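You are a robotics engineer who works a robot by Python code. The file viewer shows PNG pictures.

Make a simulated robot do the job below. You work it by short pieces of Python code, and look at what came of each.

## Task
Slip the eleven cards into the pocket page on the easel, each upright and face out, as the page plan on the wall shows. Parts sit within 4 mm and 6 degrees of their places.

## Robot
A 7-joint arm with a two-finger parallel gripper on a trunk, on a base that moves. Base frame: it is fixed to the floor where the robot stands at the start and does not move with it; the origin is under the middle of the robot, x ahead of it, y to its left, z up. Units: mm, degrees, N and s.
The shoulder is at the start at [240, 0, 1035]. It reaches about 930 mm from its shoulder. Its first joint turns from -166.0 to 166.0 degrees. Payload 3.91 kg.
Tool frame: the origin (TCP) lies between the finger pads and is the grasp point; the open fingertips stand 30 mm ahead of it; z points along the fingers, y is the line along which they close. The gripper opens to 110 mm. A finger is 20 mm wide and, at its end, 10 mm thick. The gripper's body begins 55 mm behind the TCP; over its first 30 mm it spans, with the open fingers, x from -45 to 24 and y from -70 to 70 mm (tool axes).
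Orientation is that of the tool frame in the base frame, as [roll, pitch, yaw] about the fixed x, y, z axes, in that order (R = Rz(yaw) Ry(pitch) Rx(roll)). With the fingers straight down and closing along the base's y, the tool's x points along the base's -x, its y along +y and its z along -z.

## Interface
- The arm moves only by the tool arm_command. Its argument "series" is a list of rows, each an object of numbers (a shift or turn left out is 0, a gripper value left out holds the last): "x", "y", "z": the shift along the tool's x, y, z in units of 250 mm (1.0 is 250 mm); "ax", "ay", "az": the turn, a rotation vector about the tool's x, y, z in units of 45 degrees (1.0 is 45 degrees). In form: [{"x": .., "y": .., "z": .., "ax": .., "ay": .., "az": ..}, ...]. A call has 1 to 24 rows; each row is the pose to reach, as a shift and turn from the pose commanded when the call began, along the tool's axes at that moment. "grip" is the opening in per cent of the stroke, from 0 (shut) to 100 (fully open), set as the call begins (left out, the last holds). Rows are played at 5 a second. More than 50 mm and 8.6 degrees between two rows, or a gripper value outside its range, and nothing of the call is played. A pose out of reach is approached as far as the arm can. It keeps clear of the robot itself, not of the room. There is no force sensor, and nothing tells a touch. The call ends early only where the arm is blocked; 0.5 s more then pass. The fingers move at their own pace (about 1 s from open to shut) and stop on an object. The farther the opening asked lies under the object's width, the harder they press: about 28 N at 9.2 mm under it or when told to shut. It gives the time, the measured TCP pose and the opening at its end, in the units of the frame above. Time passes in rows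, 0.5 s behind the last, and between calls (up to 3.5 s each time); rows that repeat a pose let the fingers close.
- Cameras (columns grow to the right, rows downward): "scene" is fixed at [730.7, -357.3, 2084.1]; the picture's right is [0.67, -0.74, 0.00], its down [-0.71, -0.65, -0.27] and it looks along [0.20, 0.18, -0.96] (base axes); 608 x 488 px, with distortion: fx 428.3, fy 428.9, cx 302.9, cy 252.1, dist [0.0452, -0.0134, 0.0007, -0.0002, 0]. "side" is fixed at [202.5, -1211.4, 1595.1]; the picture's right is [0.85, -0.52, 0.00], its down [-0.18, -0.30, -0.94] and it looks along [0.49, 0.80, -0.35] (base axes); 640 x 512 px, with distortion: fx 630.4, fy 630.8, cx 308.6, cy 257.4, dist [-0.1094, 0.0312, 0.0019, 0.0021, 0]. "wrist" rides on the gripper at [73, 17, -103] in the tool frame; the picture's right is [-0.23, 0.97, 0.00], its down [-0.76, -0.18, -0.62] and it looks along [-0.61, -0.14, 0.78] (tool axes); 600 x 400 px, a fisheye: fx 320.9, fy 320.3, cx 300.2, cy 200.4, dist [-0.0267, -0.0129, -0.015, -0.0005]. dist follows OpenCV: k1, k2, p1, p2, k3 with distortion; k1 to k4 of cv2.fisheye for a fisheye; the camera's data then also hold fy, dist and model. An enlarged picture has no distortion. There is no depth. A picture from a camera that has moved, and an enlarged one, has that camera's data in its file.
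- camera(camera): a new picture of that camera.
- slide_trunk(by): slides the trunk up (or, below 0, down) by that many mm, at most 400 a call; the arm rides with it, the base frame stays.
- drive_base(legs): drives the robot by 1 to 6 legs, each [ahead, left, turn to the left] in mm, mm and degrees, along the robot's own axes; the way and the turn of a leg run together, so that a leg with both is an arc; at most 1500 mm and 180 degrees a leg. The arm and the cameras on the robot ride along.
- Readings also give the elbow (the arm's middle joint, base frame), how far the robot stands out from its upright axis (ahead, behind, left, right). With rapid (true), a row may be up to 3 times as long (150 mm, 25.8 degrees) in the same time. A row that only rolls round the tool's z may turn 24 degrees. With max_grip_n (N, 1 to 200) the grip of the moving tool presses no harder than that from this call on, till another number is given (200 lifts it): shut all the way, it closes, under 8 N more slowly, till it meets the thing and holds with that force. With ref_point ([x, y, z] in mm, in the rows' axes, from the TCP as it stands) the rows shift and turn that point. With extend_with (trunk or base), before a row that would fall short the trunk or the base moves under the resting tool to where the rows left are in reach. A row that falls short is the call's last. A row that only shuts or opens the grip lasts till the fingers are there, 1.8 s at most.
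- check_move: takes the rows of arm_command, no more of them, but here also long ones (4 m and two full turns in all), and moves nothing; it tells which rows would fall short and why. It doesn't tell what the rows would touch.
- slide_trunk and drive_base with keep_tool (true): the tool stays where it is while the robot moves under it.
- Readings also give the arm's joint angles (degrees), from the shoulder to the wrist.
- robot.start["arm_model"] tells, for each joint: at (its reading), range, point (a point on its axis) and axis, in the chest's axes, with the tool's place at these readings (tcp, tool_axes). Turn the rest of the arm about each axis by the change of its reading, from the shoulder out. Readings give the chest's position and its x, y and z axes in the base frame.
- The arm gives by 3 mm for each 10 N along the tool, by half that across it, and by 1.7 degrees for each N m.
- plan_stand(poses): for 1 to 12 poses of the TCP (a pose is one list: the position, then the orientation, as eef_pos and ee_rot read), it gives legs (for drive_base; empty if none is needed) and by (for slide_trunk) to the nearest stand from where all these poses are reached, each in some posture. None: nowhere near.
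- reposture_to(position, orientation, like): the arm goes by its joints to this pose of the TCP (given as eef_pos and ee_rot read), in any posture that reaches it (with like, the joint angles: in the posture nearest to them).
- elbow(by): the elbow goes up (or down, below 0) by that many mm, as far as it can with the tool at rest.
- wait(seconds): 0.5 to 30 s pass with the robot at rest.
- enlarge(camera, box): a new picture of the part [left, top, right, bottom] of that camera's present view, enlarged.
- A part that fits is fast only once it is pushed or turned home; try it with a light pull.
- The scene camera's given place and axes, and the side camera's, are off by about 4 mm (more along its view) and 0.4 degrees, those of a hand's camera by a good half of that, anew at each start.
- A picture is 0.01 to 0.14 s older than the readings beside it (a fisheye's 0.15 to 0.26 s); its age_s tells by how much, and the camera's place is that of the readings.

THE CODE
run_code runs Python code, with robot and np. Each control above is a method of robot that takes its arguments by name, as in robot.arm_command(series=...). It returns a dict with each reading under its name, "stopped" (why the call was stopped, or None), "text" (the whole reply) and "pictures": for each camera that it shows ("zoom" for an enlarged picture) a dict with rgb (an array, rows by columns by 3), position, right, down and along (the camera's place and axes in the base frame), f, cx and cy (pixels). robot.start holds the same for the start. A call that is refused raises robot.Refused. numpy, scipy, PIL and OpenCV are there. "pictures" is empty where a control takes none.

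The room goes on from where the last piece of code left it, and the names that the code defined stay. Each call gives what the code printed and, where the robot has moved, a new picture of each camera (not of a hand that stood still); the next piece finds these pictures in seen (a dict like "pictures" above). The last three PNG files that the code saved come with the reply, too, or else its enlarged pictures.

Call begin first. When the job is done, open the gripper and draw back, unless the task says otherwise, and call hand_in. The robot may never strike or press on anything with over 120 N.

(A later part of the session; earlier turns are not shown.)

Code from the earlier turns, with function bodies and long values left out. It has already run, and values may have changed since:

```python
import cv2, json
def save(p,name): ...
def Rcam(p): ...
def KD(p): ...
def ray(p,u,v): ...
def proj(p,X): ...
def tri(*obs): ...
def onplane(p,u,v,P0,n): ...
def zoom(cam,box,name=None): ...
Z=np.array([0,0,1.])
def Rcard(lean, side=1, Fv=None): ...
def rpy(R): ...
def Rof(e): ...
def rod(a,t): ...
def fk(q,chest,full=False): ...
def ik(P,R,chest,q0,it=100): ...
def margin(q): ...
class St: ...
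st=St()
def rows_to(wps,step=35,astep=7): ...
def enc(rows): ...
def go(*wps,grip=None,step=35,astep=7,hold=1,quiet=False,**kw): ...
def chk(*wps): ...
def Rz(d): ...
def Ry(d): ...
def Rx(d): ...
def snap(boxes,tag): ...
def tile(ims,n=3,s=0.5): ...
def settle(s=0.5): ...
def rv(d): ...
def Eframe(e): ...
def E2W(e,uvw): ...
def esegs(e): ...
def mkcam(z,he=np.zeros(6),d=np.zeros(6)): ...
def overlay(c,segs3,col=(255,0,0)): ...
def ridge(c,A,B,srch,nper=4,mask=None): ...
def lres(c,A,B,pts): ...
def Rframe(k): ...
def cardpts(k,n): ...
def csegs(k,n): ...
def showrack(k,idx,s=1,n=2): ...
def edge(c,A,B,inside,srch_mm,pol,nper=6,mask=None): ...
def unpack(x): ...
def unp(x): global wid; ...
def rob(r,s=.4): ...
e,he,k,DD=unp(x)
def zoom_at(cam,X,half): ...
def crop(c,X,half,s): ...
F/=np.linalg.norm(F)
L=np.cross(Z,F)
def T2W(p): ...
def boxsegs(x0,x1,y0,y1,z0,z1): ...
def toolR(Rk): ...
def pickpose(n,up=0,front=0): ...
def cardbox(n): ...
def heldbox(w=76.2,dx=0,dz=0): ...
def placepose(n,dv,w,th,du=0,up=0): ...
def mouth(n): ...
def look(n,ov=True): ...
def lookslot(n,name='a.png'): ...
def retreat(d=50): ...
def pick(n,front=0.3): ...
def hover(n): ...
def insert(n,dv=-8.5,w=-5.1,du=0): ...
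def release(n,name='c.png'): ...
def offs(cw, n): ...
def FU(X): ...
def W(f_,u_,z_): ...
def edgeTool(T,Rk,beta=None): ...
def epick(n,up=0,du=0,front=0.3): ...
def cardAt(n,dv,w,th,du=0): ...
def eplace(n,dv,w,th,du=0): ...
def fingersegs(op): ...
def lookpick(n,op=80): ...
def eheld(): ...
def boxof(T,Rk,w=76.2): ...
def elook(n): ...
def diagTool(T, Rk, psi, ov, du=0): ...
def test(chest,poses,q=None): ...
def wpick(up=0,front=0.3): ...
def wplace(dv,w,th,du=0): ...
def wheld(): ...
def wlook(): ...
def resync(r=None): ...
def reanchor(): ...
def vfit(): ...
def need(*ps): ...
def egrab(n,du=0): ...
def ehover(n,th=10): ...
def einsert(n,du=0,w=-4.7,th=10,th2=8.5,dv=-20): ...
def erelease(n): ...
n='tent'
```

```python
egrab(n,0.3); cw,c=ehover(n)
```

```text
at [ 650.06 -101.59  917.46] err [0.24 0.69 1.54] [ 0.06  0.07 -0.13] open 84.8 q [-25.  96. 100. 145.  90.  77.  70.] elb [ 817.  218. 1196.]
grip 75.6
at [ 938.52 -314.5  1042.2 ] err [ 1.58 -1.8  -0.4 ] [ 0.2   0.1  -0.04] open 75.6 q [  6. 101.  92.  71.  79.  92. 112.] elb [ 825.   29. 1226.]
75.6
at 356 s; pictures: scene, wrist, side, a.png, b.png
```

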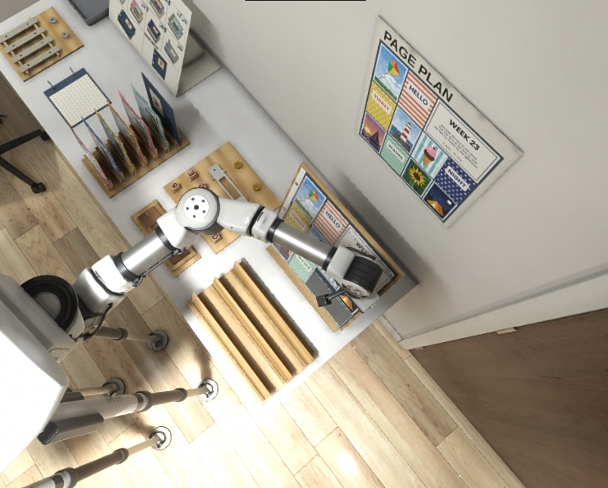

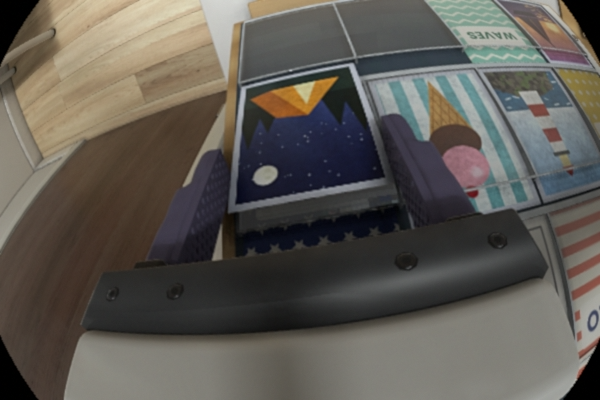

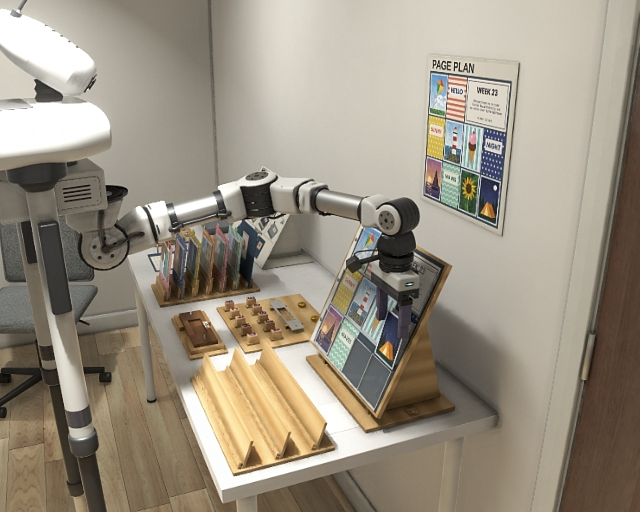

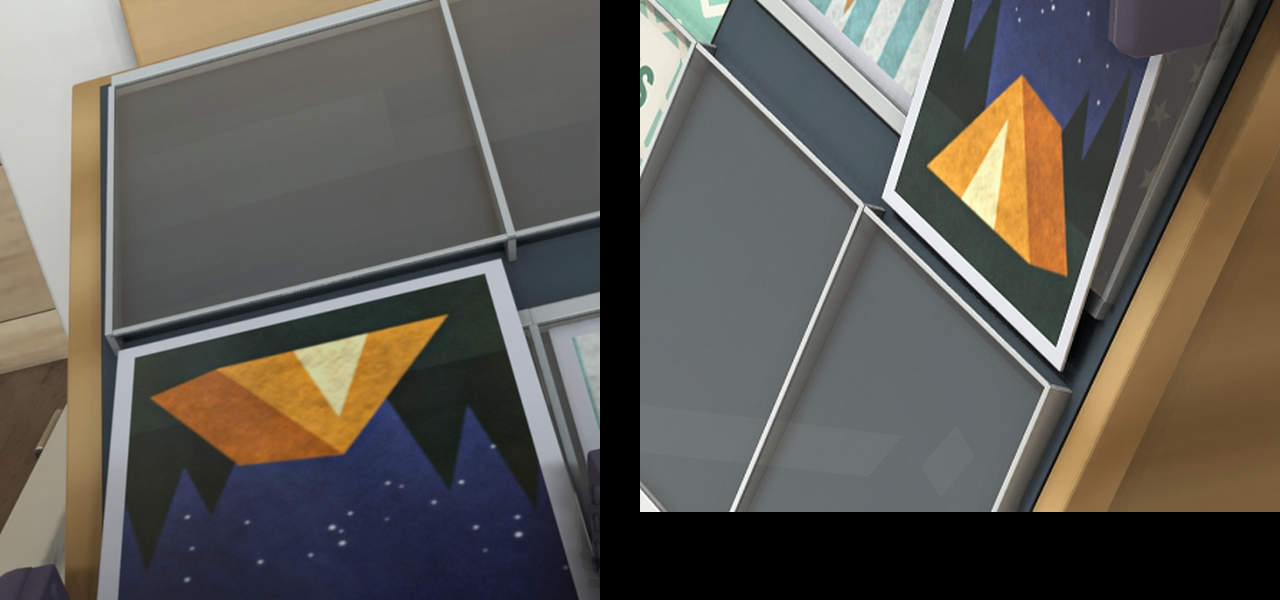

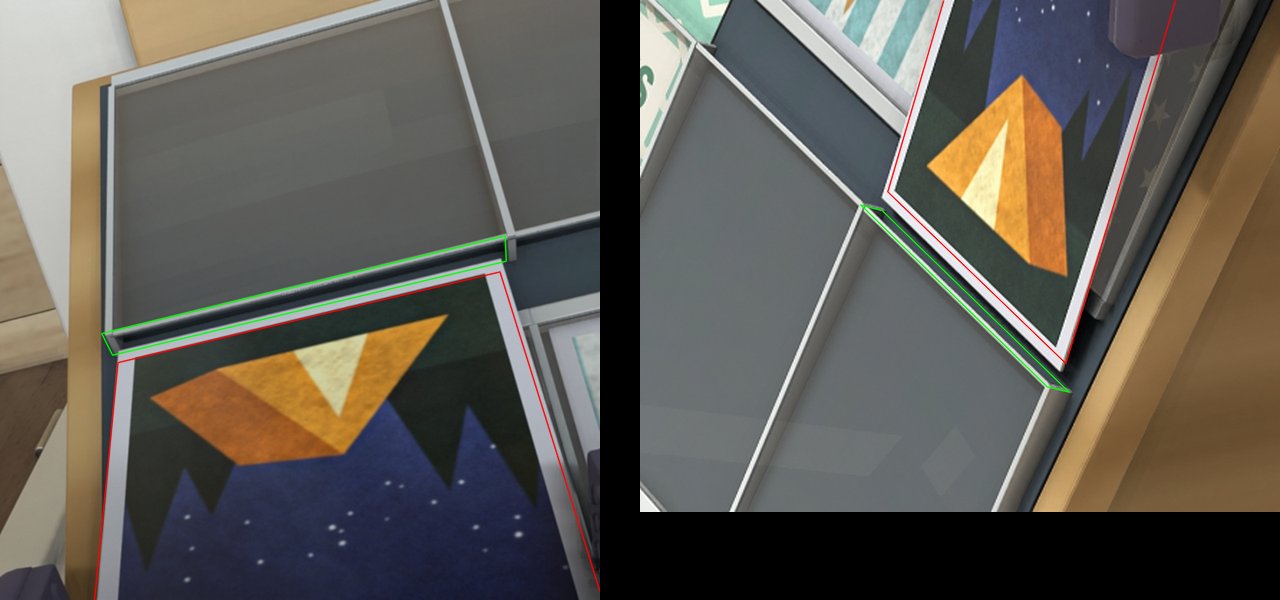

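```python
go(eplace(n,6.5,-5.6,11,-1.0),step=1.5); settle(); cw,c=elook(n)
```

```text
at [ 939.41 -313.63 1042.91] err [ 0.69 -1.07  1.59] [-0.11  0.05 -0.04] open 75.6 q [  5. 101.  92.  72.  80.  91. 112.] elb [ 825.   30. 1230.]
at 357 s; pictures: scene, wrist, side, a.png, b.png
```

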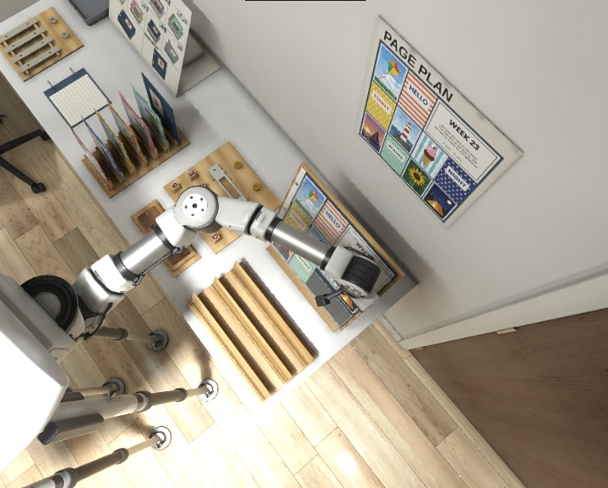

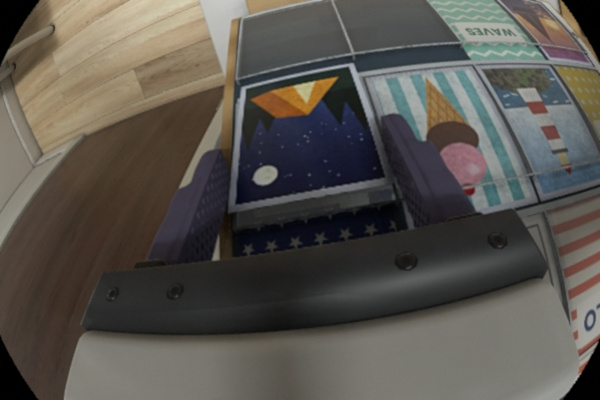

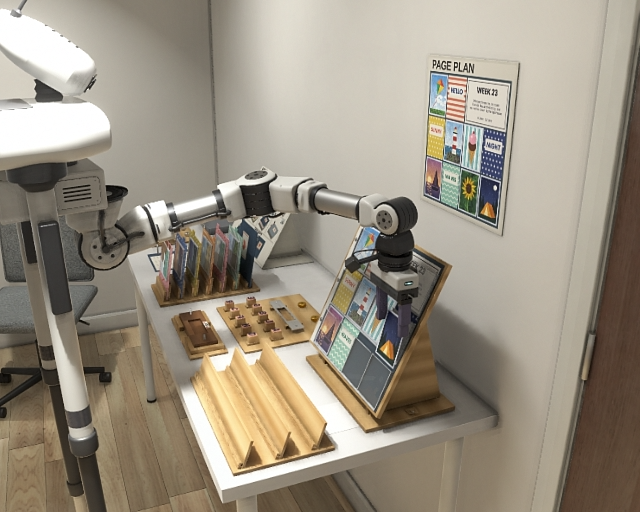

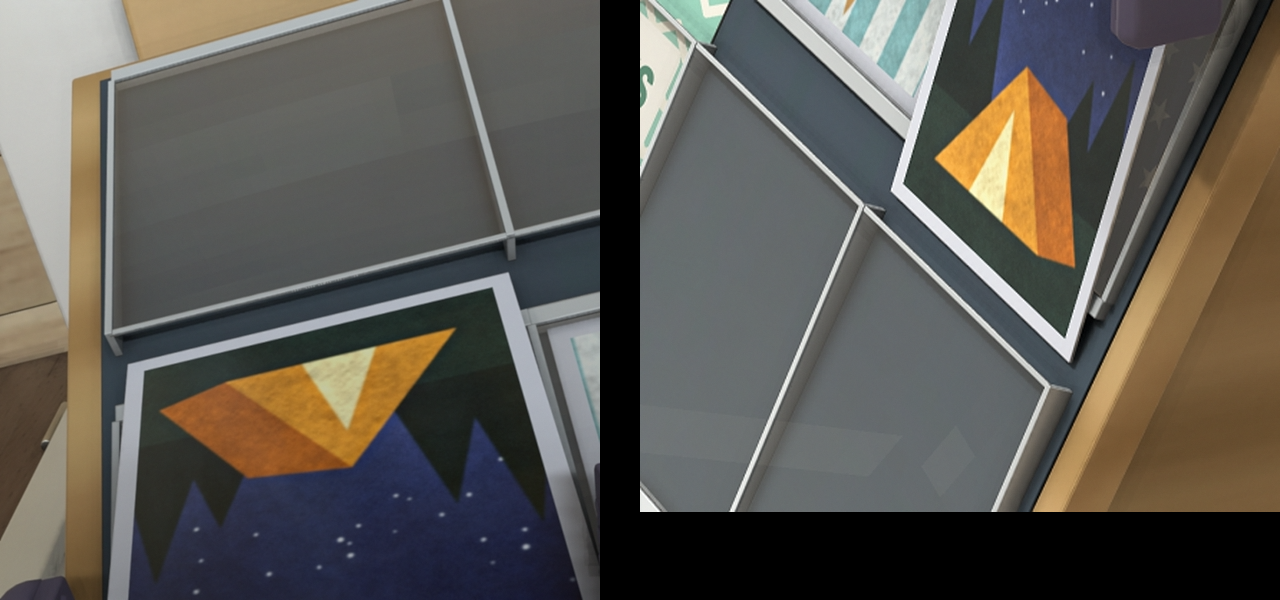

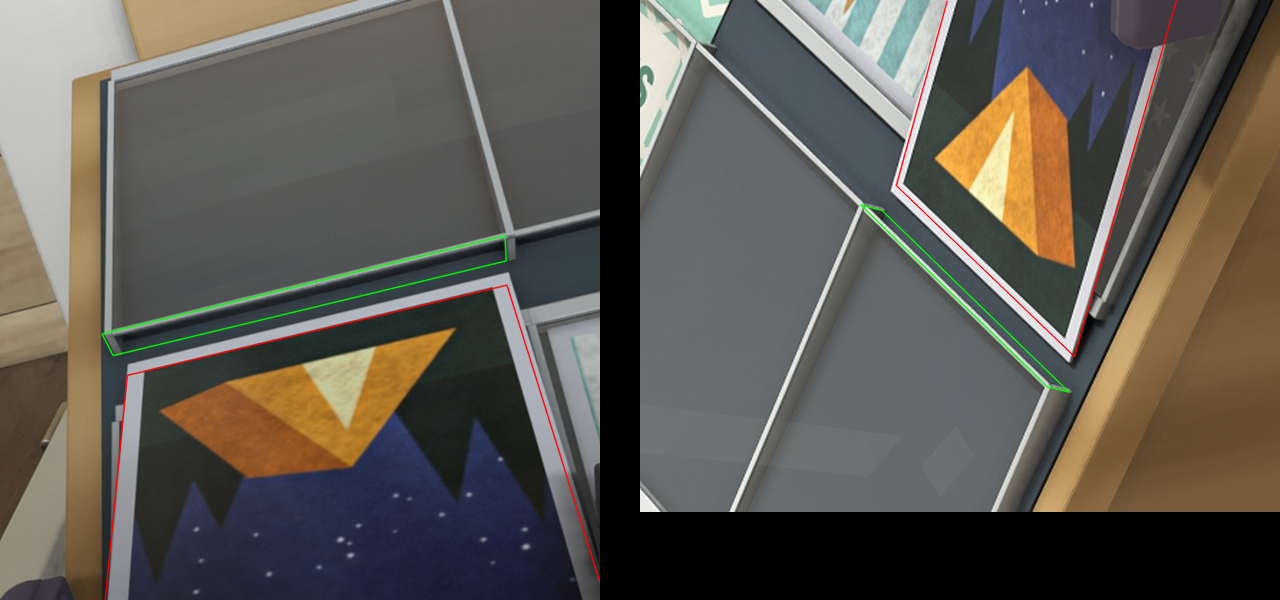

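```python
cw,c=einsert(n,du=-0.7,w=-6.0,th=11,th2=9.7,dv=-17.5)
```

```text
at [ 932.02 -312.75 1020.67] err [ 1.38 -1.75  0.53] [ 0.04  0.33 -0.04] open 75.6 q [  5.  99.  93.  73.  80.  90. 111.] elb [ 828.   30. 1222.]
75.6
at 360 s; pictures: scene, wrist, side, a.png, b.png
```

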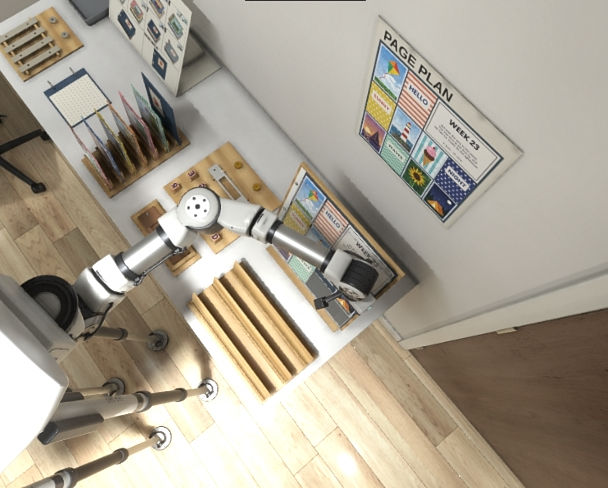

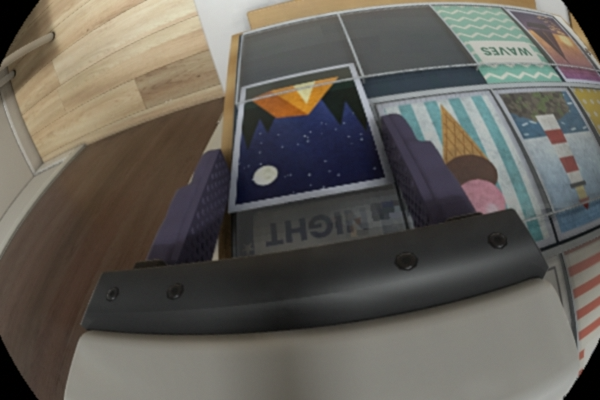

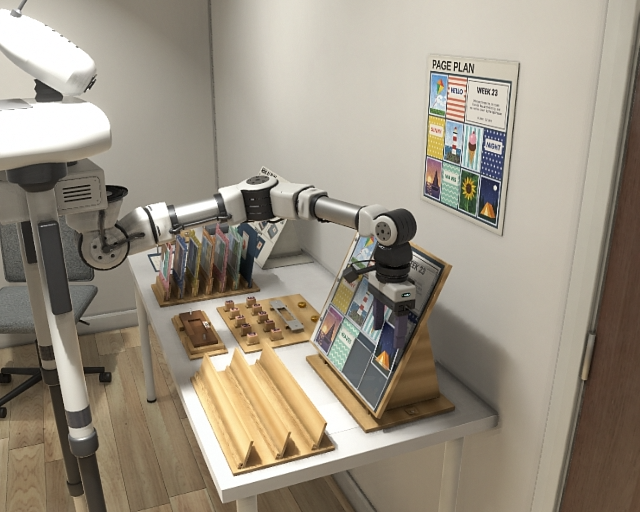

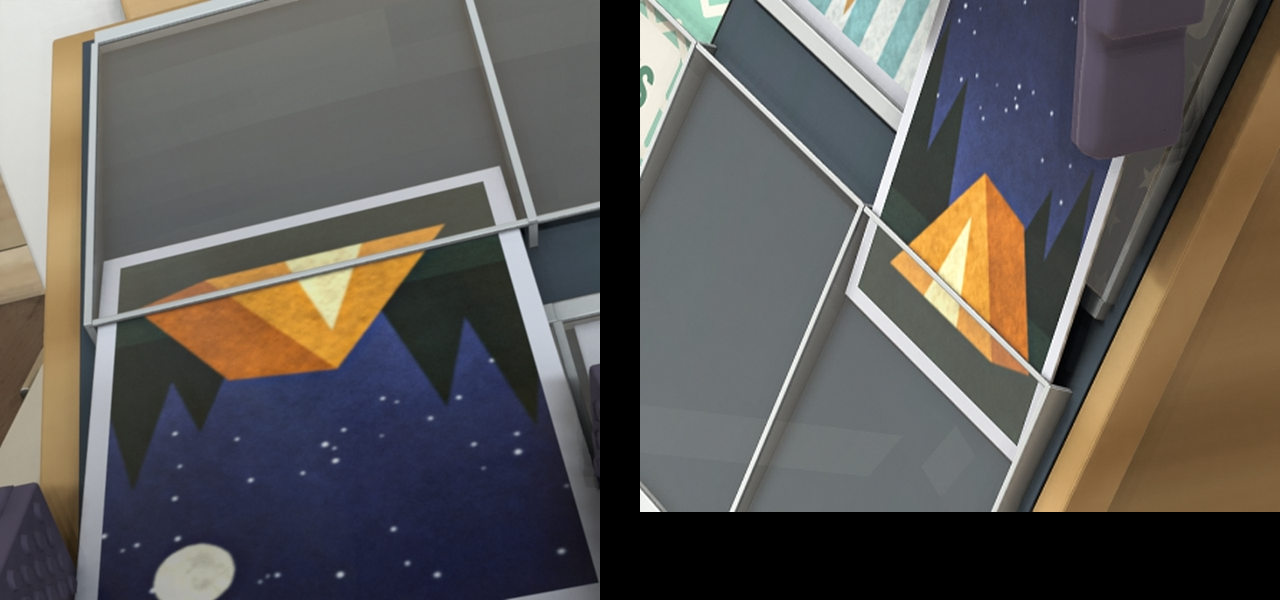

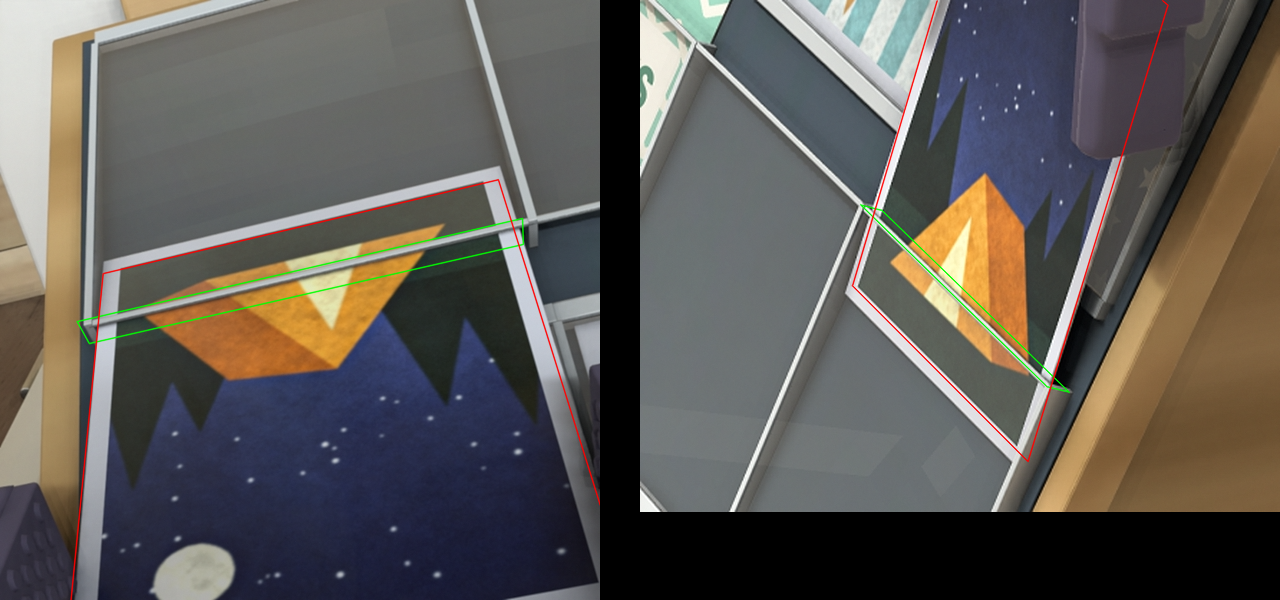

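```python
erelease(n); retreat(70)
RD0=np.array([-F,L,-Z]).T
fc=np.array([865.6,123.7])
def tpose(h,df=0,du=0): return W(fc[0]+df,fc[1]+du,830+h),RD0
need(tpose(200,-20),tpose(60),tpose(0))
go(tpose(190,-15),grip=100,step=25,astep=6,max_grip_n=20); go(tpose(25),step=20); settle()
def flatbox(f0=None,z=800.8):
    f0=fc if f0 is None else f0
    c_=[W(f0[0]+a*38.1,f0[1]+b*50.8,z) for a,b in ((-1,-1),(1,-1),(1,1),(-1,1))]
    return [(c_[i],c_[(i+1)%4]) for i in range(4)]
def looktable():
    cw=zoom_at('wrist',W(fc[0],fc[1],800),170); c=zoom_at('side',W(fc[0],fc[1]+20,810),40)
    save(tile([cw,c],2,1),'a.png'); save(tile([overlay(cw,flatbox()),overlay(c,flatbox())],2,1),'b.png'); return cw,c
cw,c=looktable()
```

```text
at [ 820.51 -256.1  1020.  ] err [ 2.69 -1.5   0.6 ] [-0.08  0.11 -0.04] open 109.6 q [ -7. 102.  90. 104.  78.  87.  93.] elb [ 831.  104. 1236.]
at [ 835.32 -258.46  855.  ] err [ 0.78 -0.64  1.5 ] [-0.07  0.21 -0.14] open 109.6 q [ -4.  90. 105. 100.  93.  76.  93.] elb [ 837.   91. 1152.]
Traceback (most recent call last):
  File "code74", line 15, in <module>
    cw,c=looktable()
         ~~~~~~~~~^^
  File "code74", line 13, in looktable
    cw=zoom_at('wrist',W(fc[0],fc[1],800),170); c=zoom_at('side',W(fc[0],fc[1]+20,810),40)
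  File "code19", line 9, in zoom_at
    p=proj(base,X)[0]; z=zoom(cam,[p[0]-half,p[1]-half*.8,p[0]+half,p[1]+half*.8])
                         ~~~~^^^^^^^^^^^^^^^^^^^^^^^^^^^^^^^^^^^^^^^^^^^^^^^^^^^^^
  File "code3", line 33, in zoom
    z=robot.enlarge(camera=cam,box=[int(b) for b in box])['pictures']['zoom']
      ~~~~~~~~~~~~~^^^^^^^^^^^^^^^^^^^^^^^^^^^^^^^^^^^^^^
Refused: -9 is not a number from 0 to 400
at 368 s; pictures: scene, wrist, side, c.png
```

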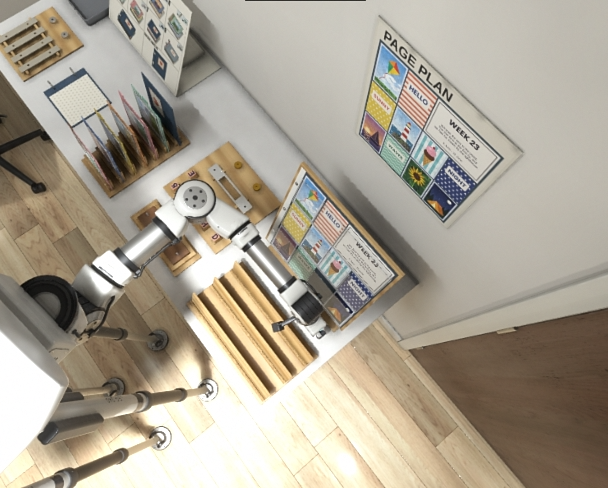

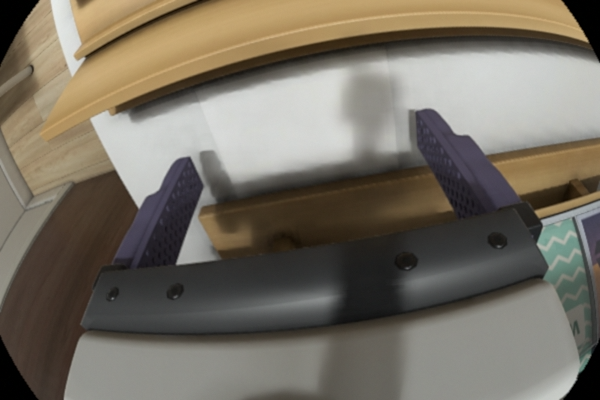

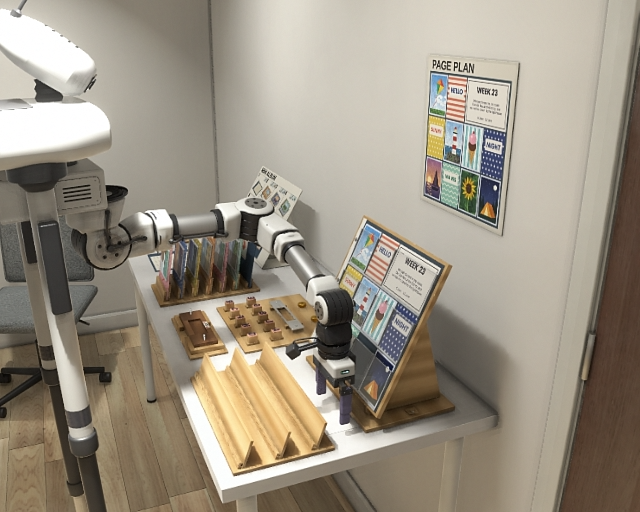

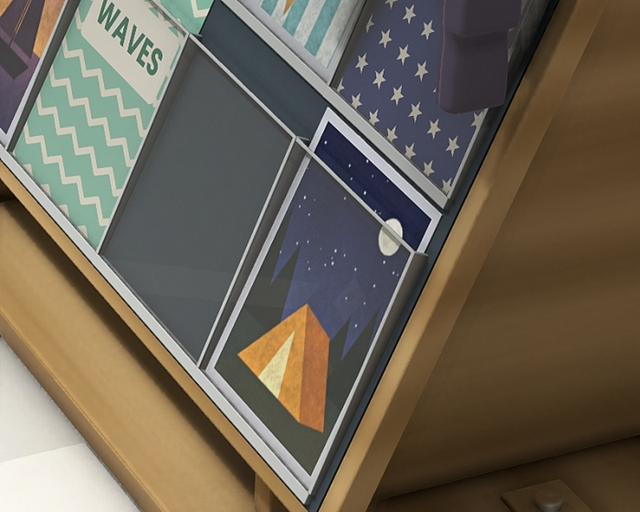

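```python
def wz(box):
    z=zoom('wrist',box); z.update(cam='wrist',Pc=st.P.copy(),Rc=st.R.copy()); return mkcam(z,he)
def looktable():
    cw=wz([150,40,470,260]); c=zoom_at('side',W(fc[0],fc[1]+25,805),30)
    a=zoom_at('wrist',T2W((0,-52,30)),35); b=zoom_at('wrist',T2W((0,52,30)),35)
    ims=[cw,c,a,b]
    save(tile(ims,2,1),'a.png'); save(tile([overlay(i,flatbox()) for i in ims],2,0.7),'b.png'); return ims
go(tpose(4),step=5); settle(); ims=looktable()
```

```text
at [ 835.32 -258.46  834.  ] err [ 3.08 -1.04  1.2 ] [-0.07  0.21 -0.14] open 109.6 q [ -4.  88. 106.  99.  94.  74.  94.] elb [ 838.   88. 1142.]
at 370 s; pictures: scene, wrist, side, a.png, b.png
```

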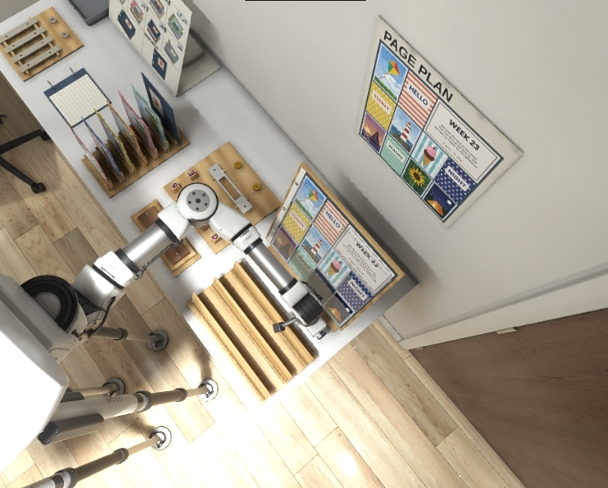

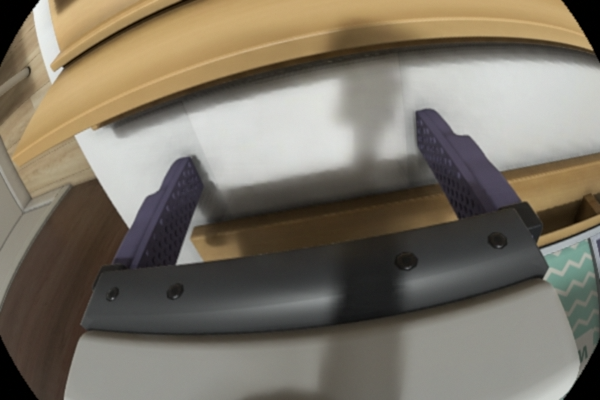

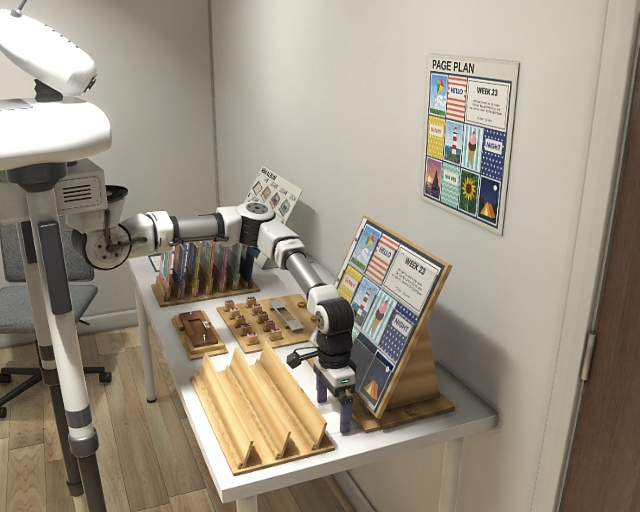

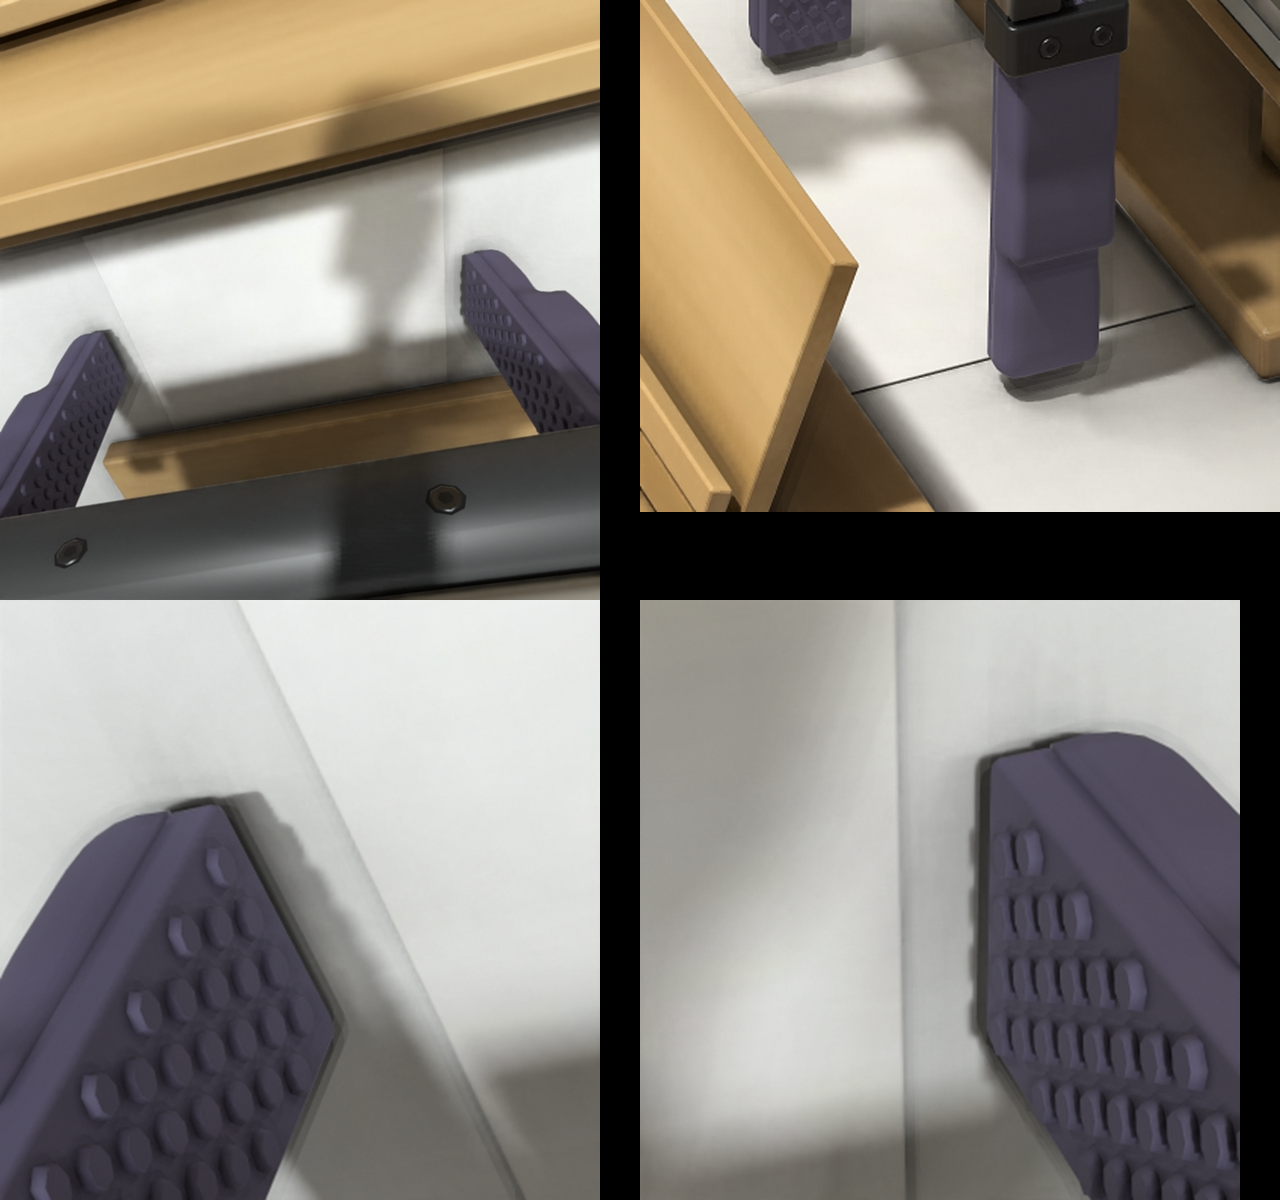

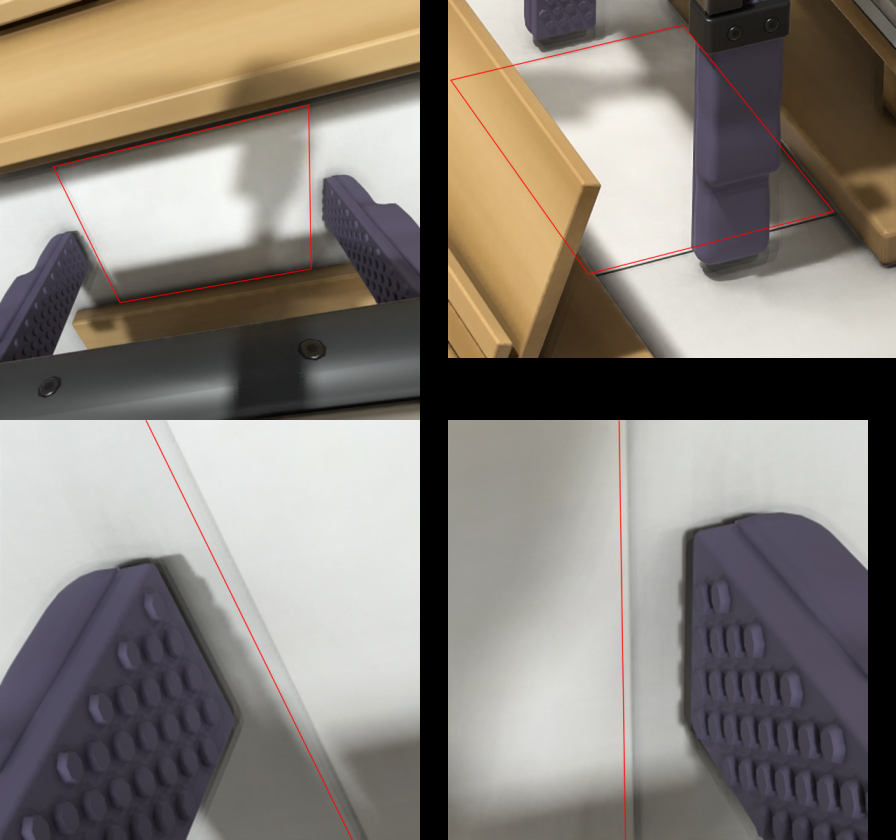

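```python
Xs=T2W((0,-65,-45))
def trk():
    c=zoom_at('side',Xs,30); return c
ref=trk(); p0=proj(ref,Xs)[0].astype(int); tm=cv2.cvtColor(ref['rgb'],cv2.COLOR_RGB2GRAY)[p0[1]-35:p0[1]+35,p0[0]-45:p0[0]+45]
dz=(proj(ref,Xs+Z)-proj(ref,Xs))[0]
def shift():
    g=cv2.cvtColor(trk()['rgb'],cv2.COLOR_RGB2GRAY); m=cv2.matchTemplate(g,tm,cv2.TM_CCOEFF_NORMED); _,_,_,(x_,y_)=cv2.minMaxLoc(m)
    sy=(m[y_-1,x_]-m[y_+1,x_])/(2*(m[y_-1,x_]-2*m[y_,x_]+m[y_+1,x_])); return (y_+sy-(p0[1]-35))/dz[1]
for h in (2,1,0,-1,-2):
    go(tpose(h,du=-0.7),step=1,quiet=True); settle(); print(h,'seen height',round(4+shift(),2))
ims=looktable()
```

```text
2 seen height 2.01
1 seen height 0.94
0 seen height -0.06
-1 seen height -1.0
-2 seen height -1.16
at 375 s; pictures: scene, wrist, side, a.png, b.png
```

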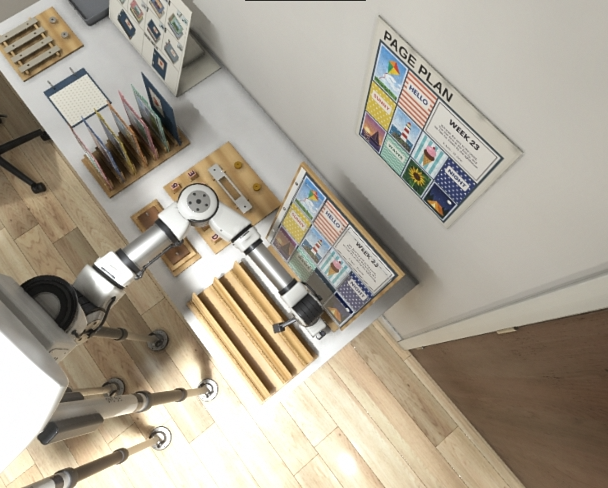

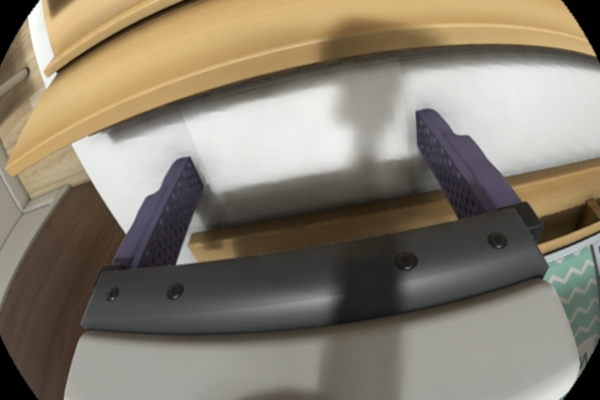

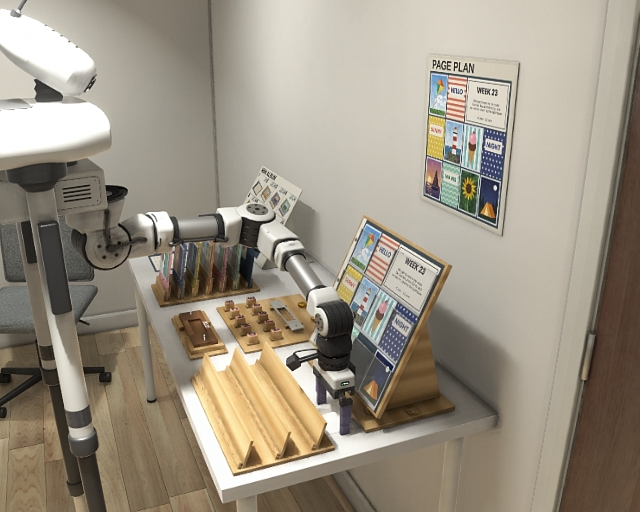

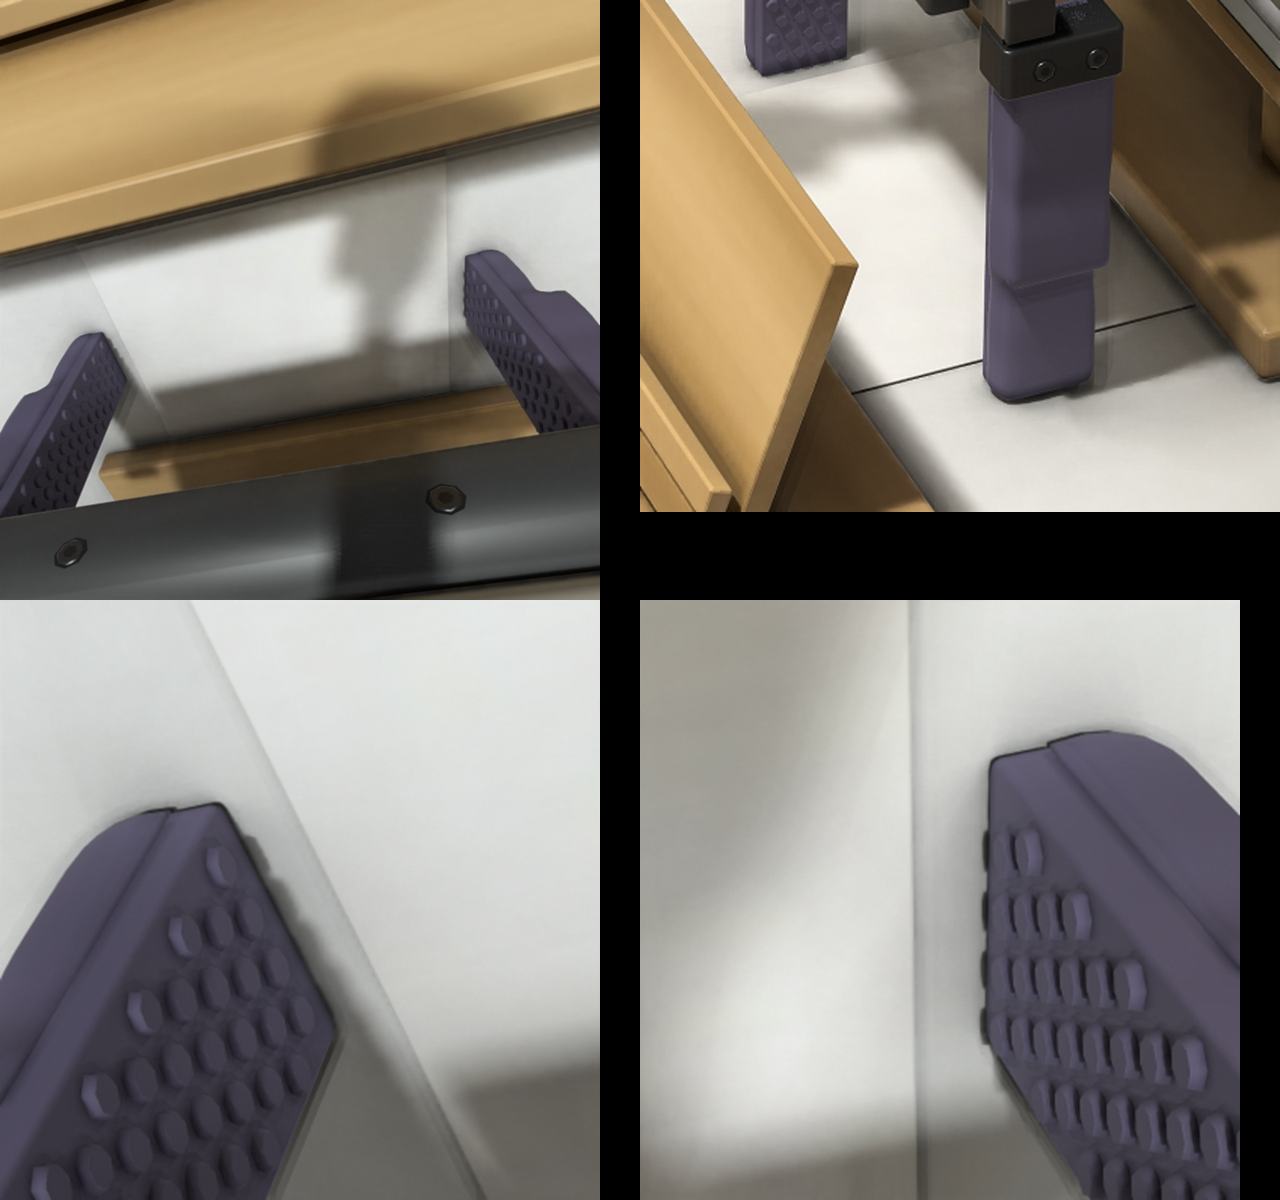

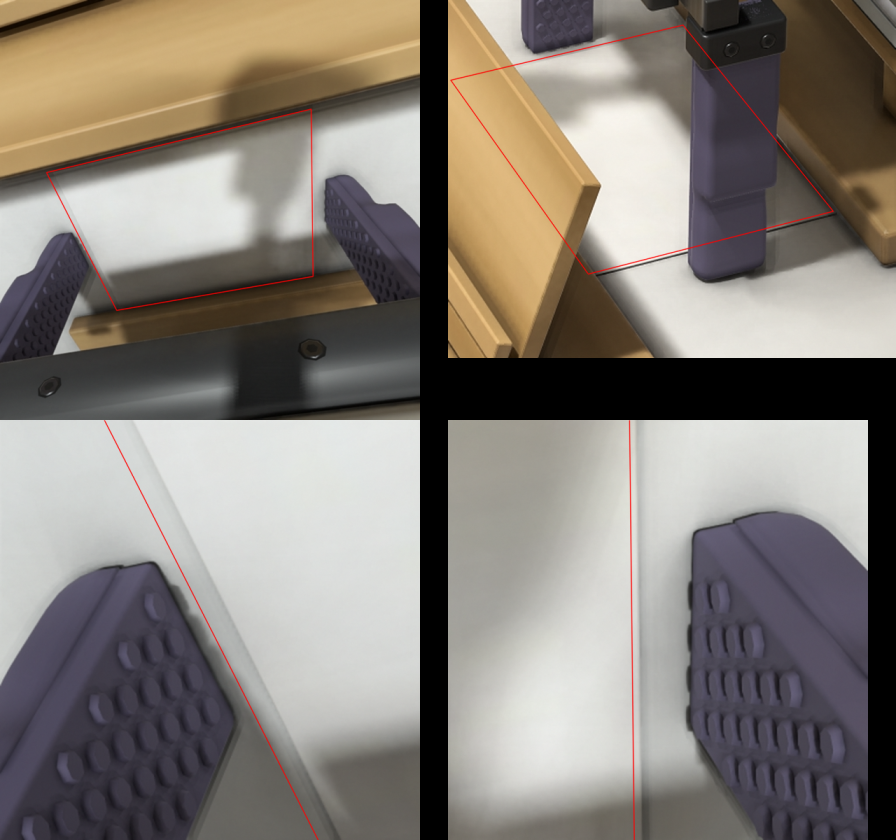

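```python
r=go(grip=89,max_grip_n=5,hold=8); r=settle(1); print(r['opening'])
ims=looktable(); save(tile(ims,2,0.7),'c.png')
go(tpose(3,du=-0.7),step=1); r=settle(1); print(r['opening']); ims=looktable()
```

```text
at [ 835.43 -257.77  828.  ] err [ 1.97 -0.13  1.2 ] [-0.    0.   -0.04] open 101.0 q [ -4.  88. 107.  99.  95.  74.  93.] elb [ 836.   88. 1136.]
101.0
at [ 835.43 -257.77  833.  ] err [ 0.77 -1.03  0.5 ] [-0.    0.   -0.04] open 101.0 q [ -4.  88. 107.  99.  94.  74.  93.] elb [ 835.   89. 1143.]
101.0
at 381 s; pictures: scene, wrist, side, c.png, a.png, b.png
```

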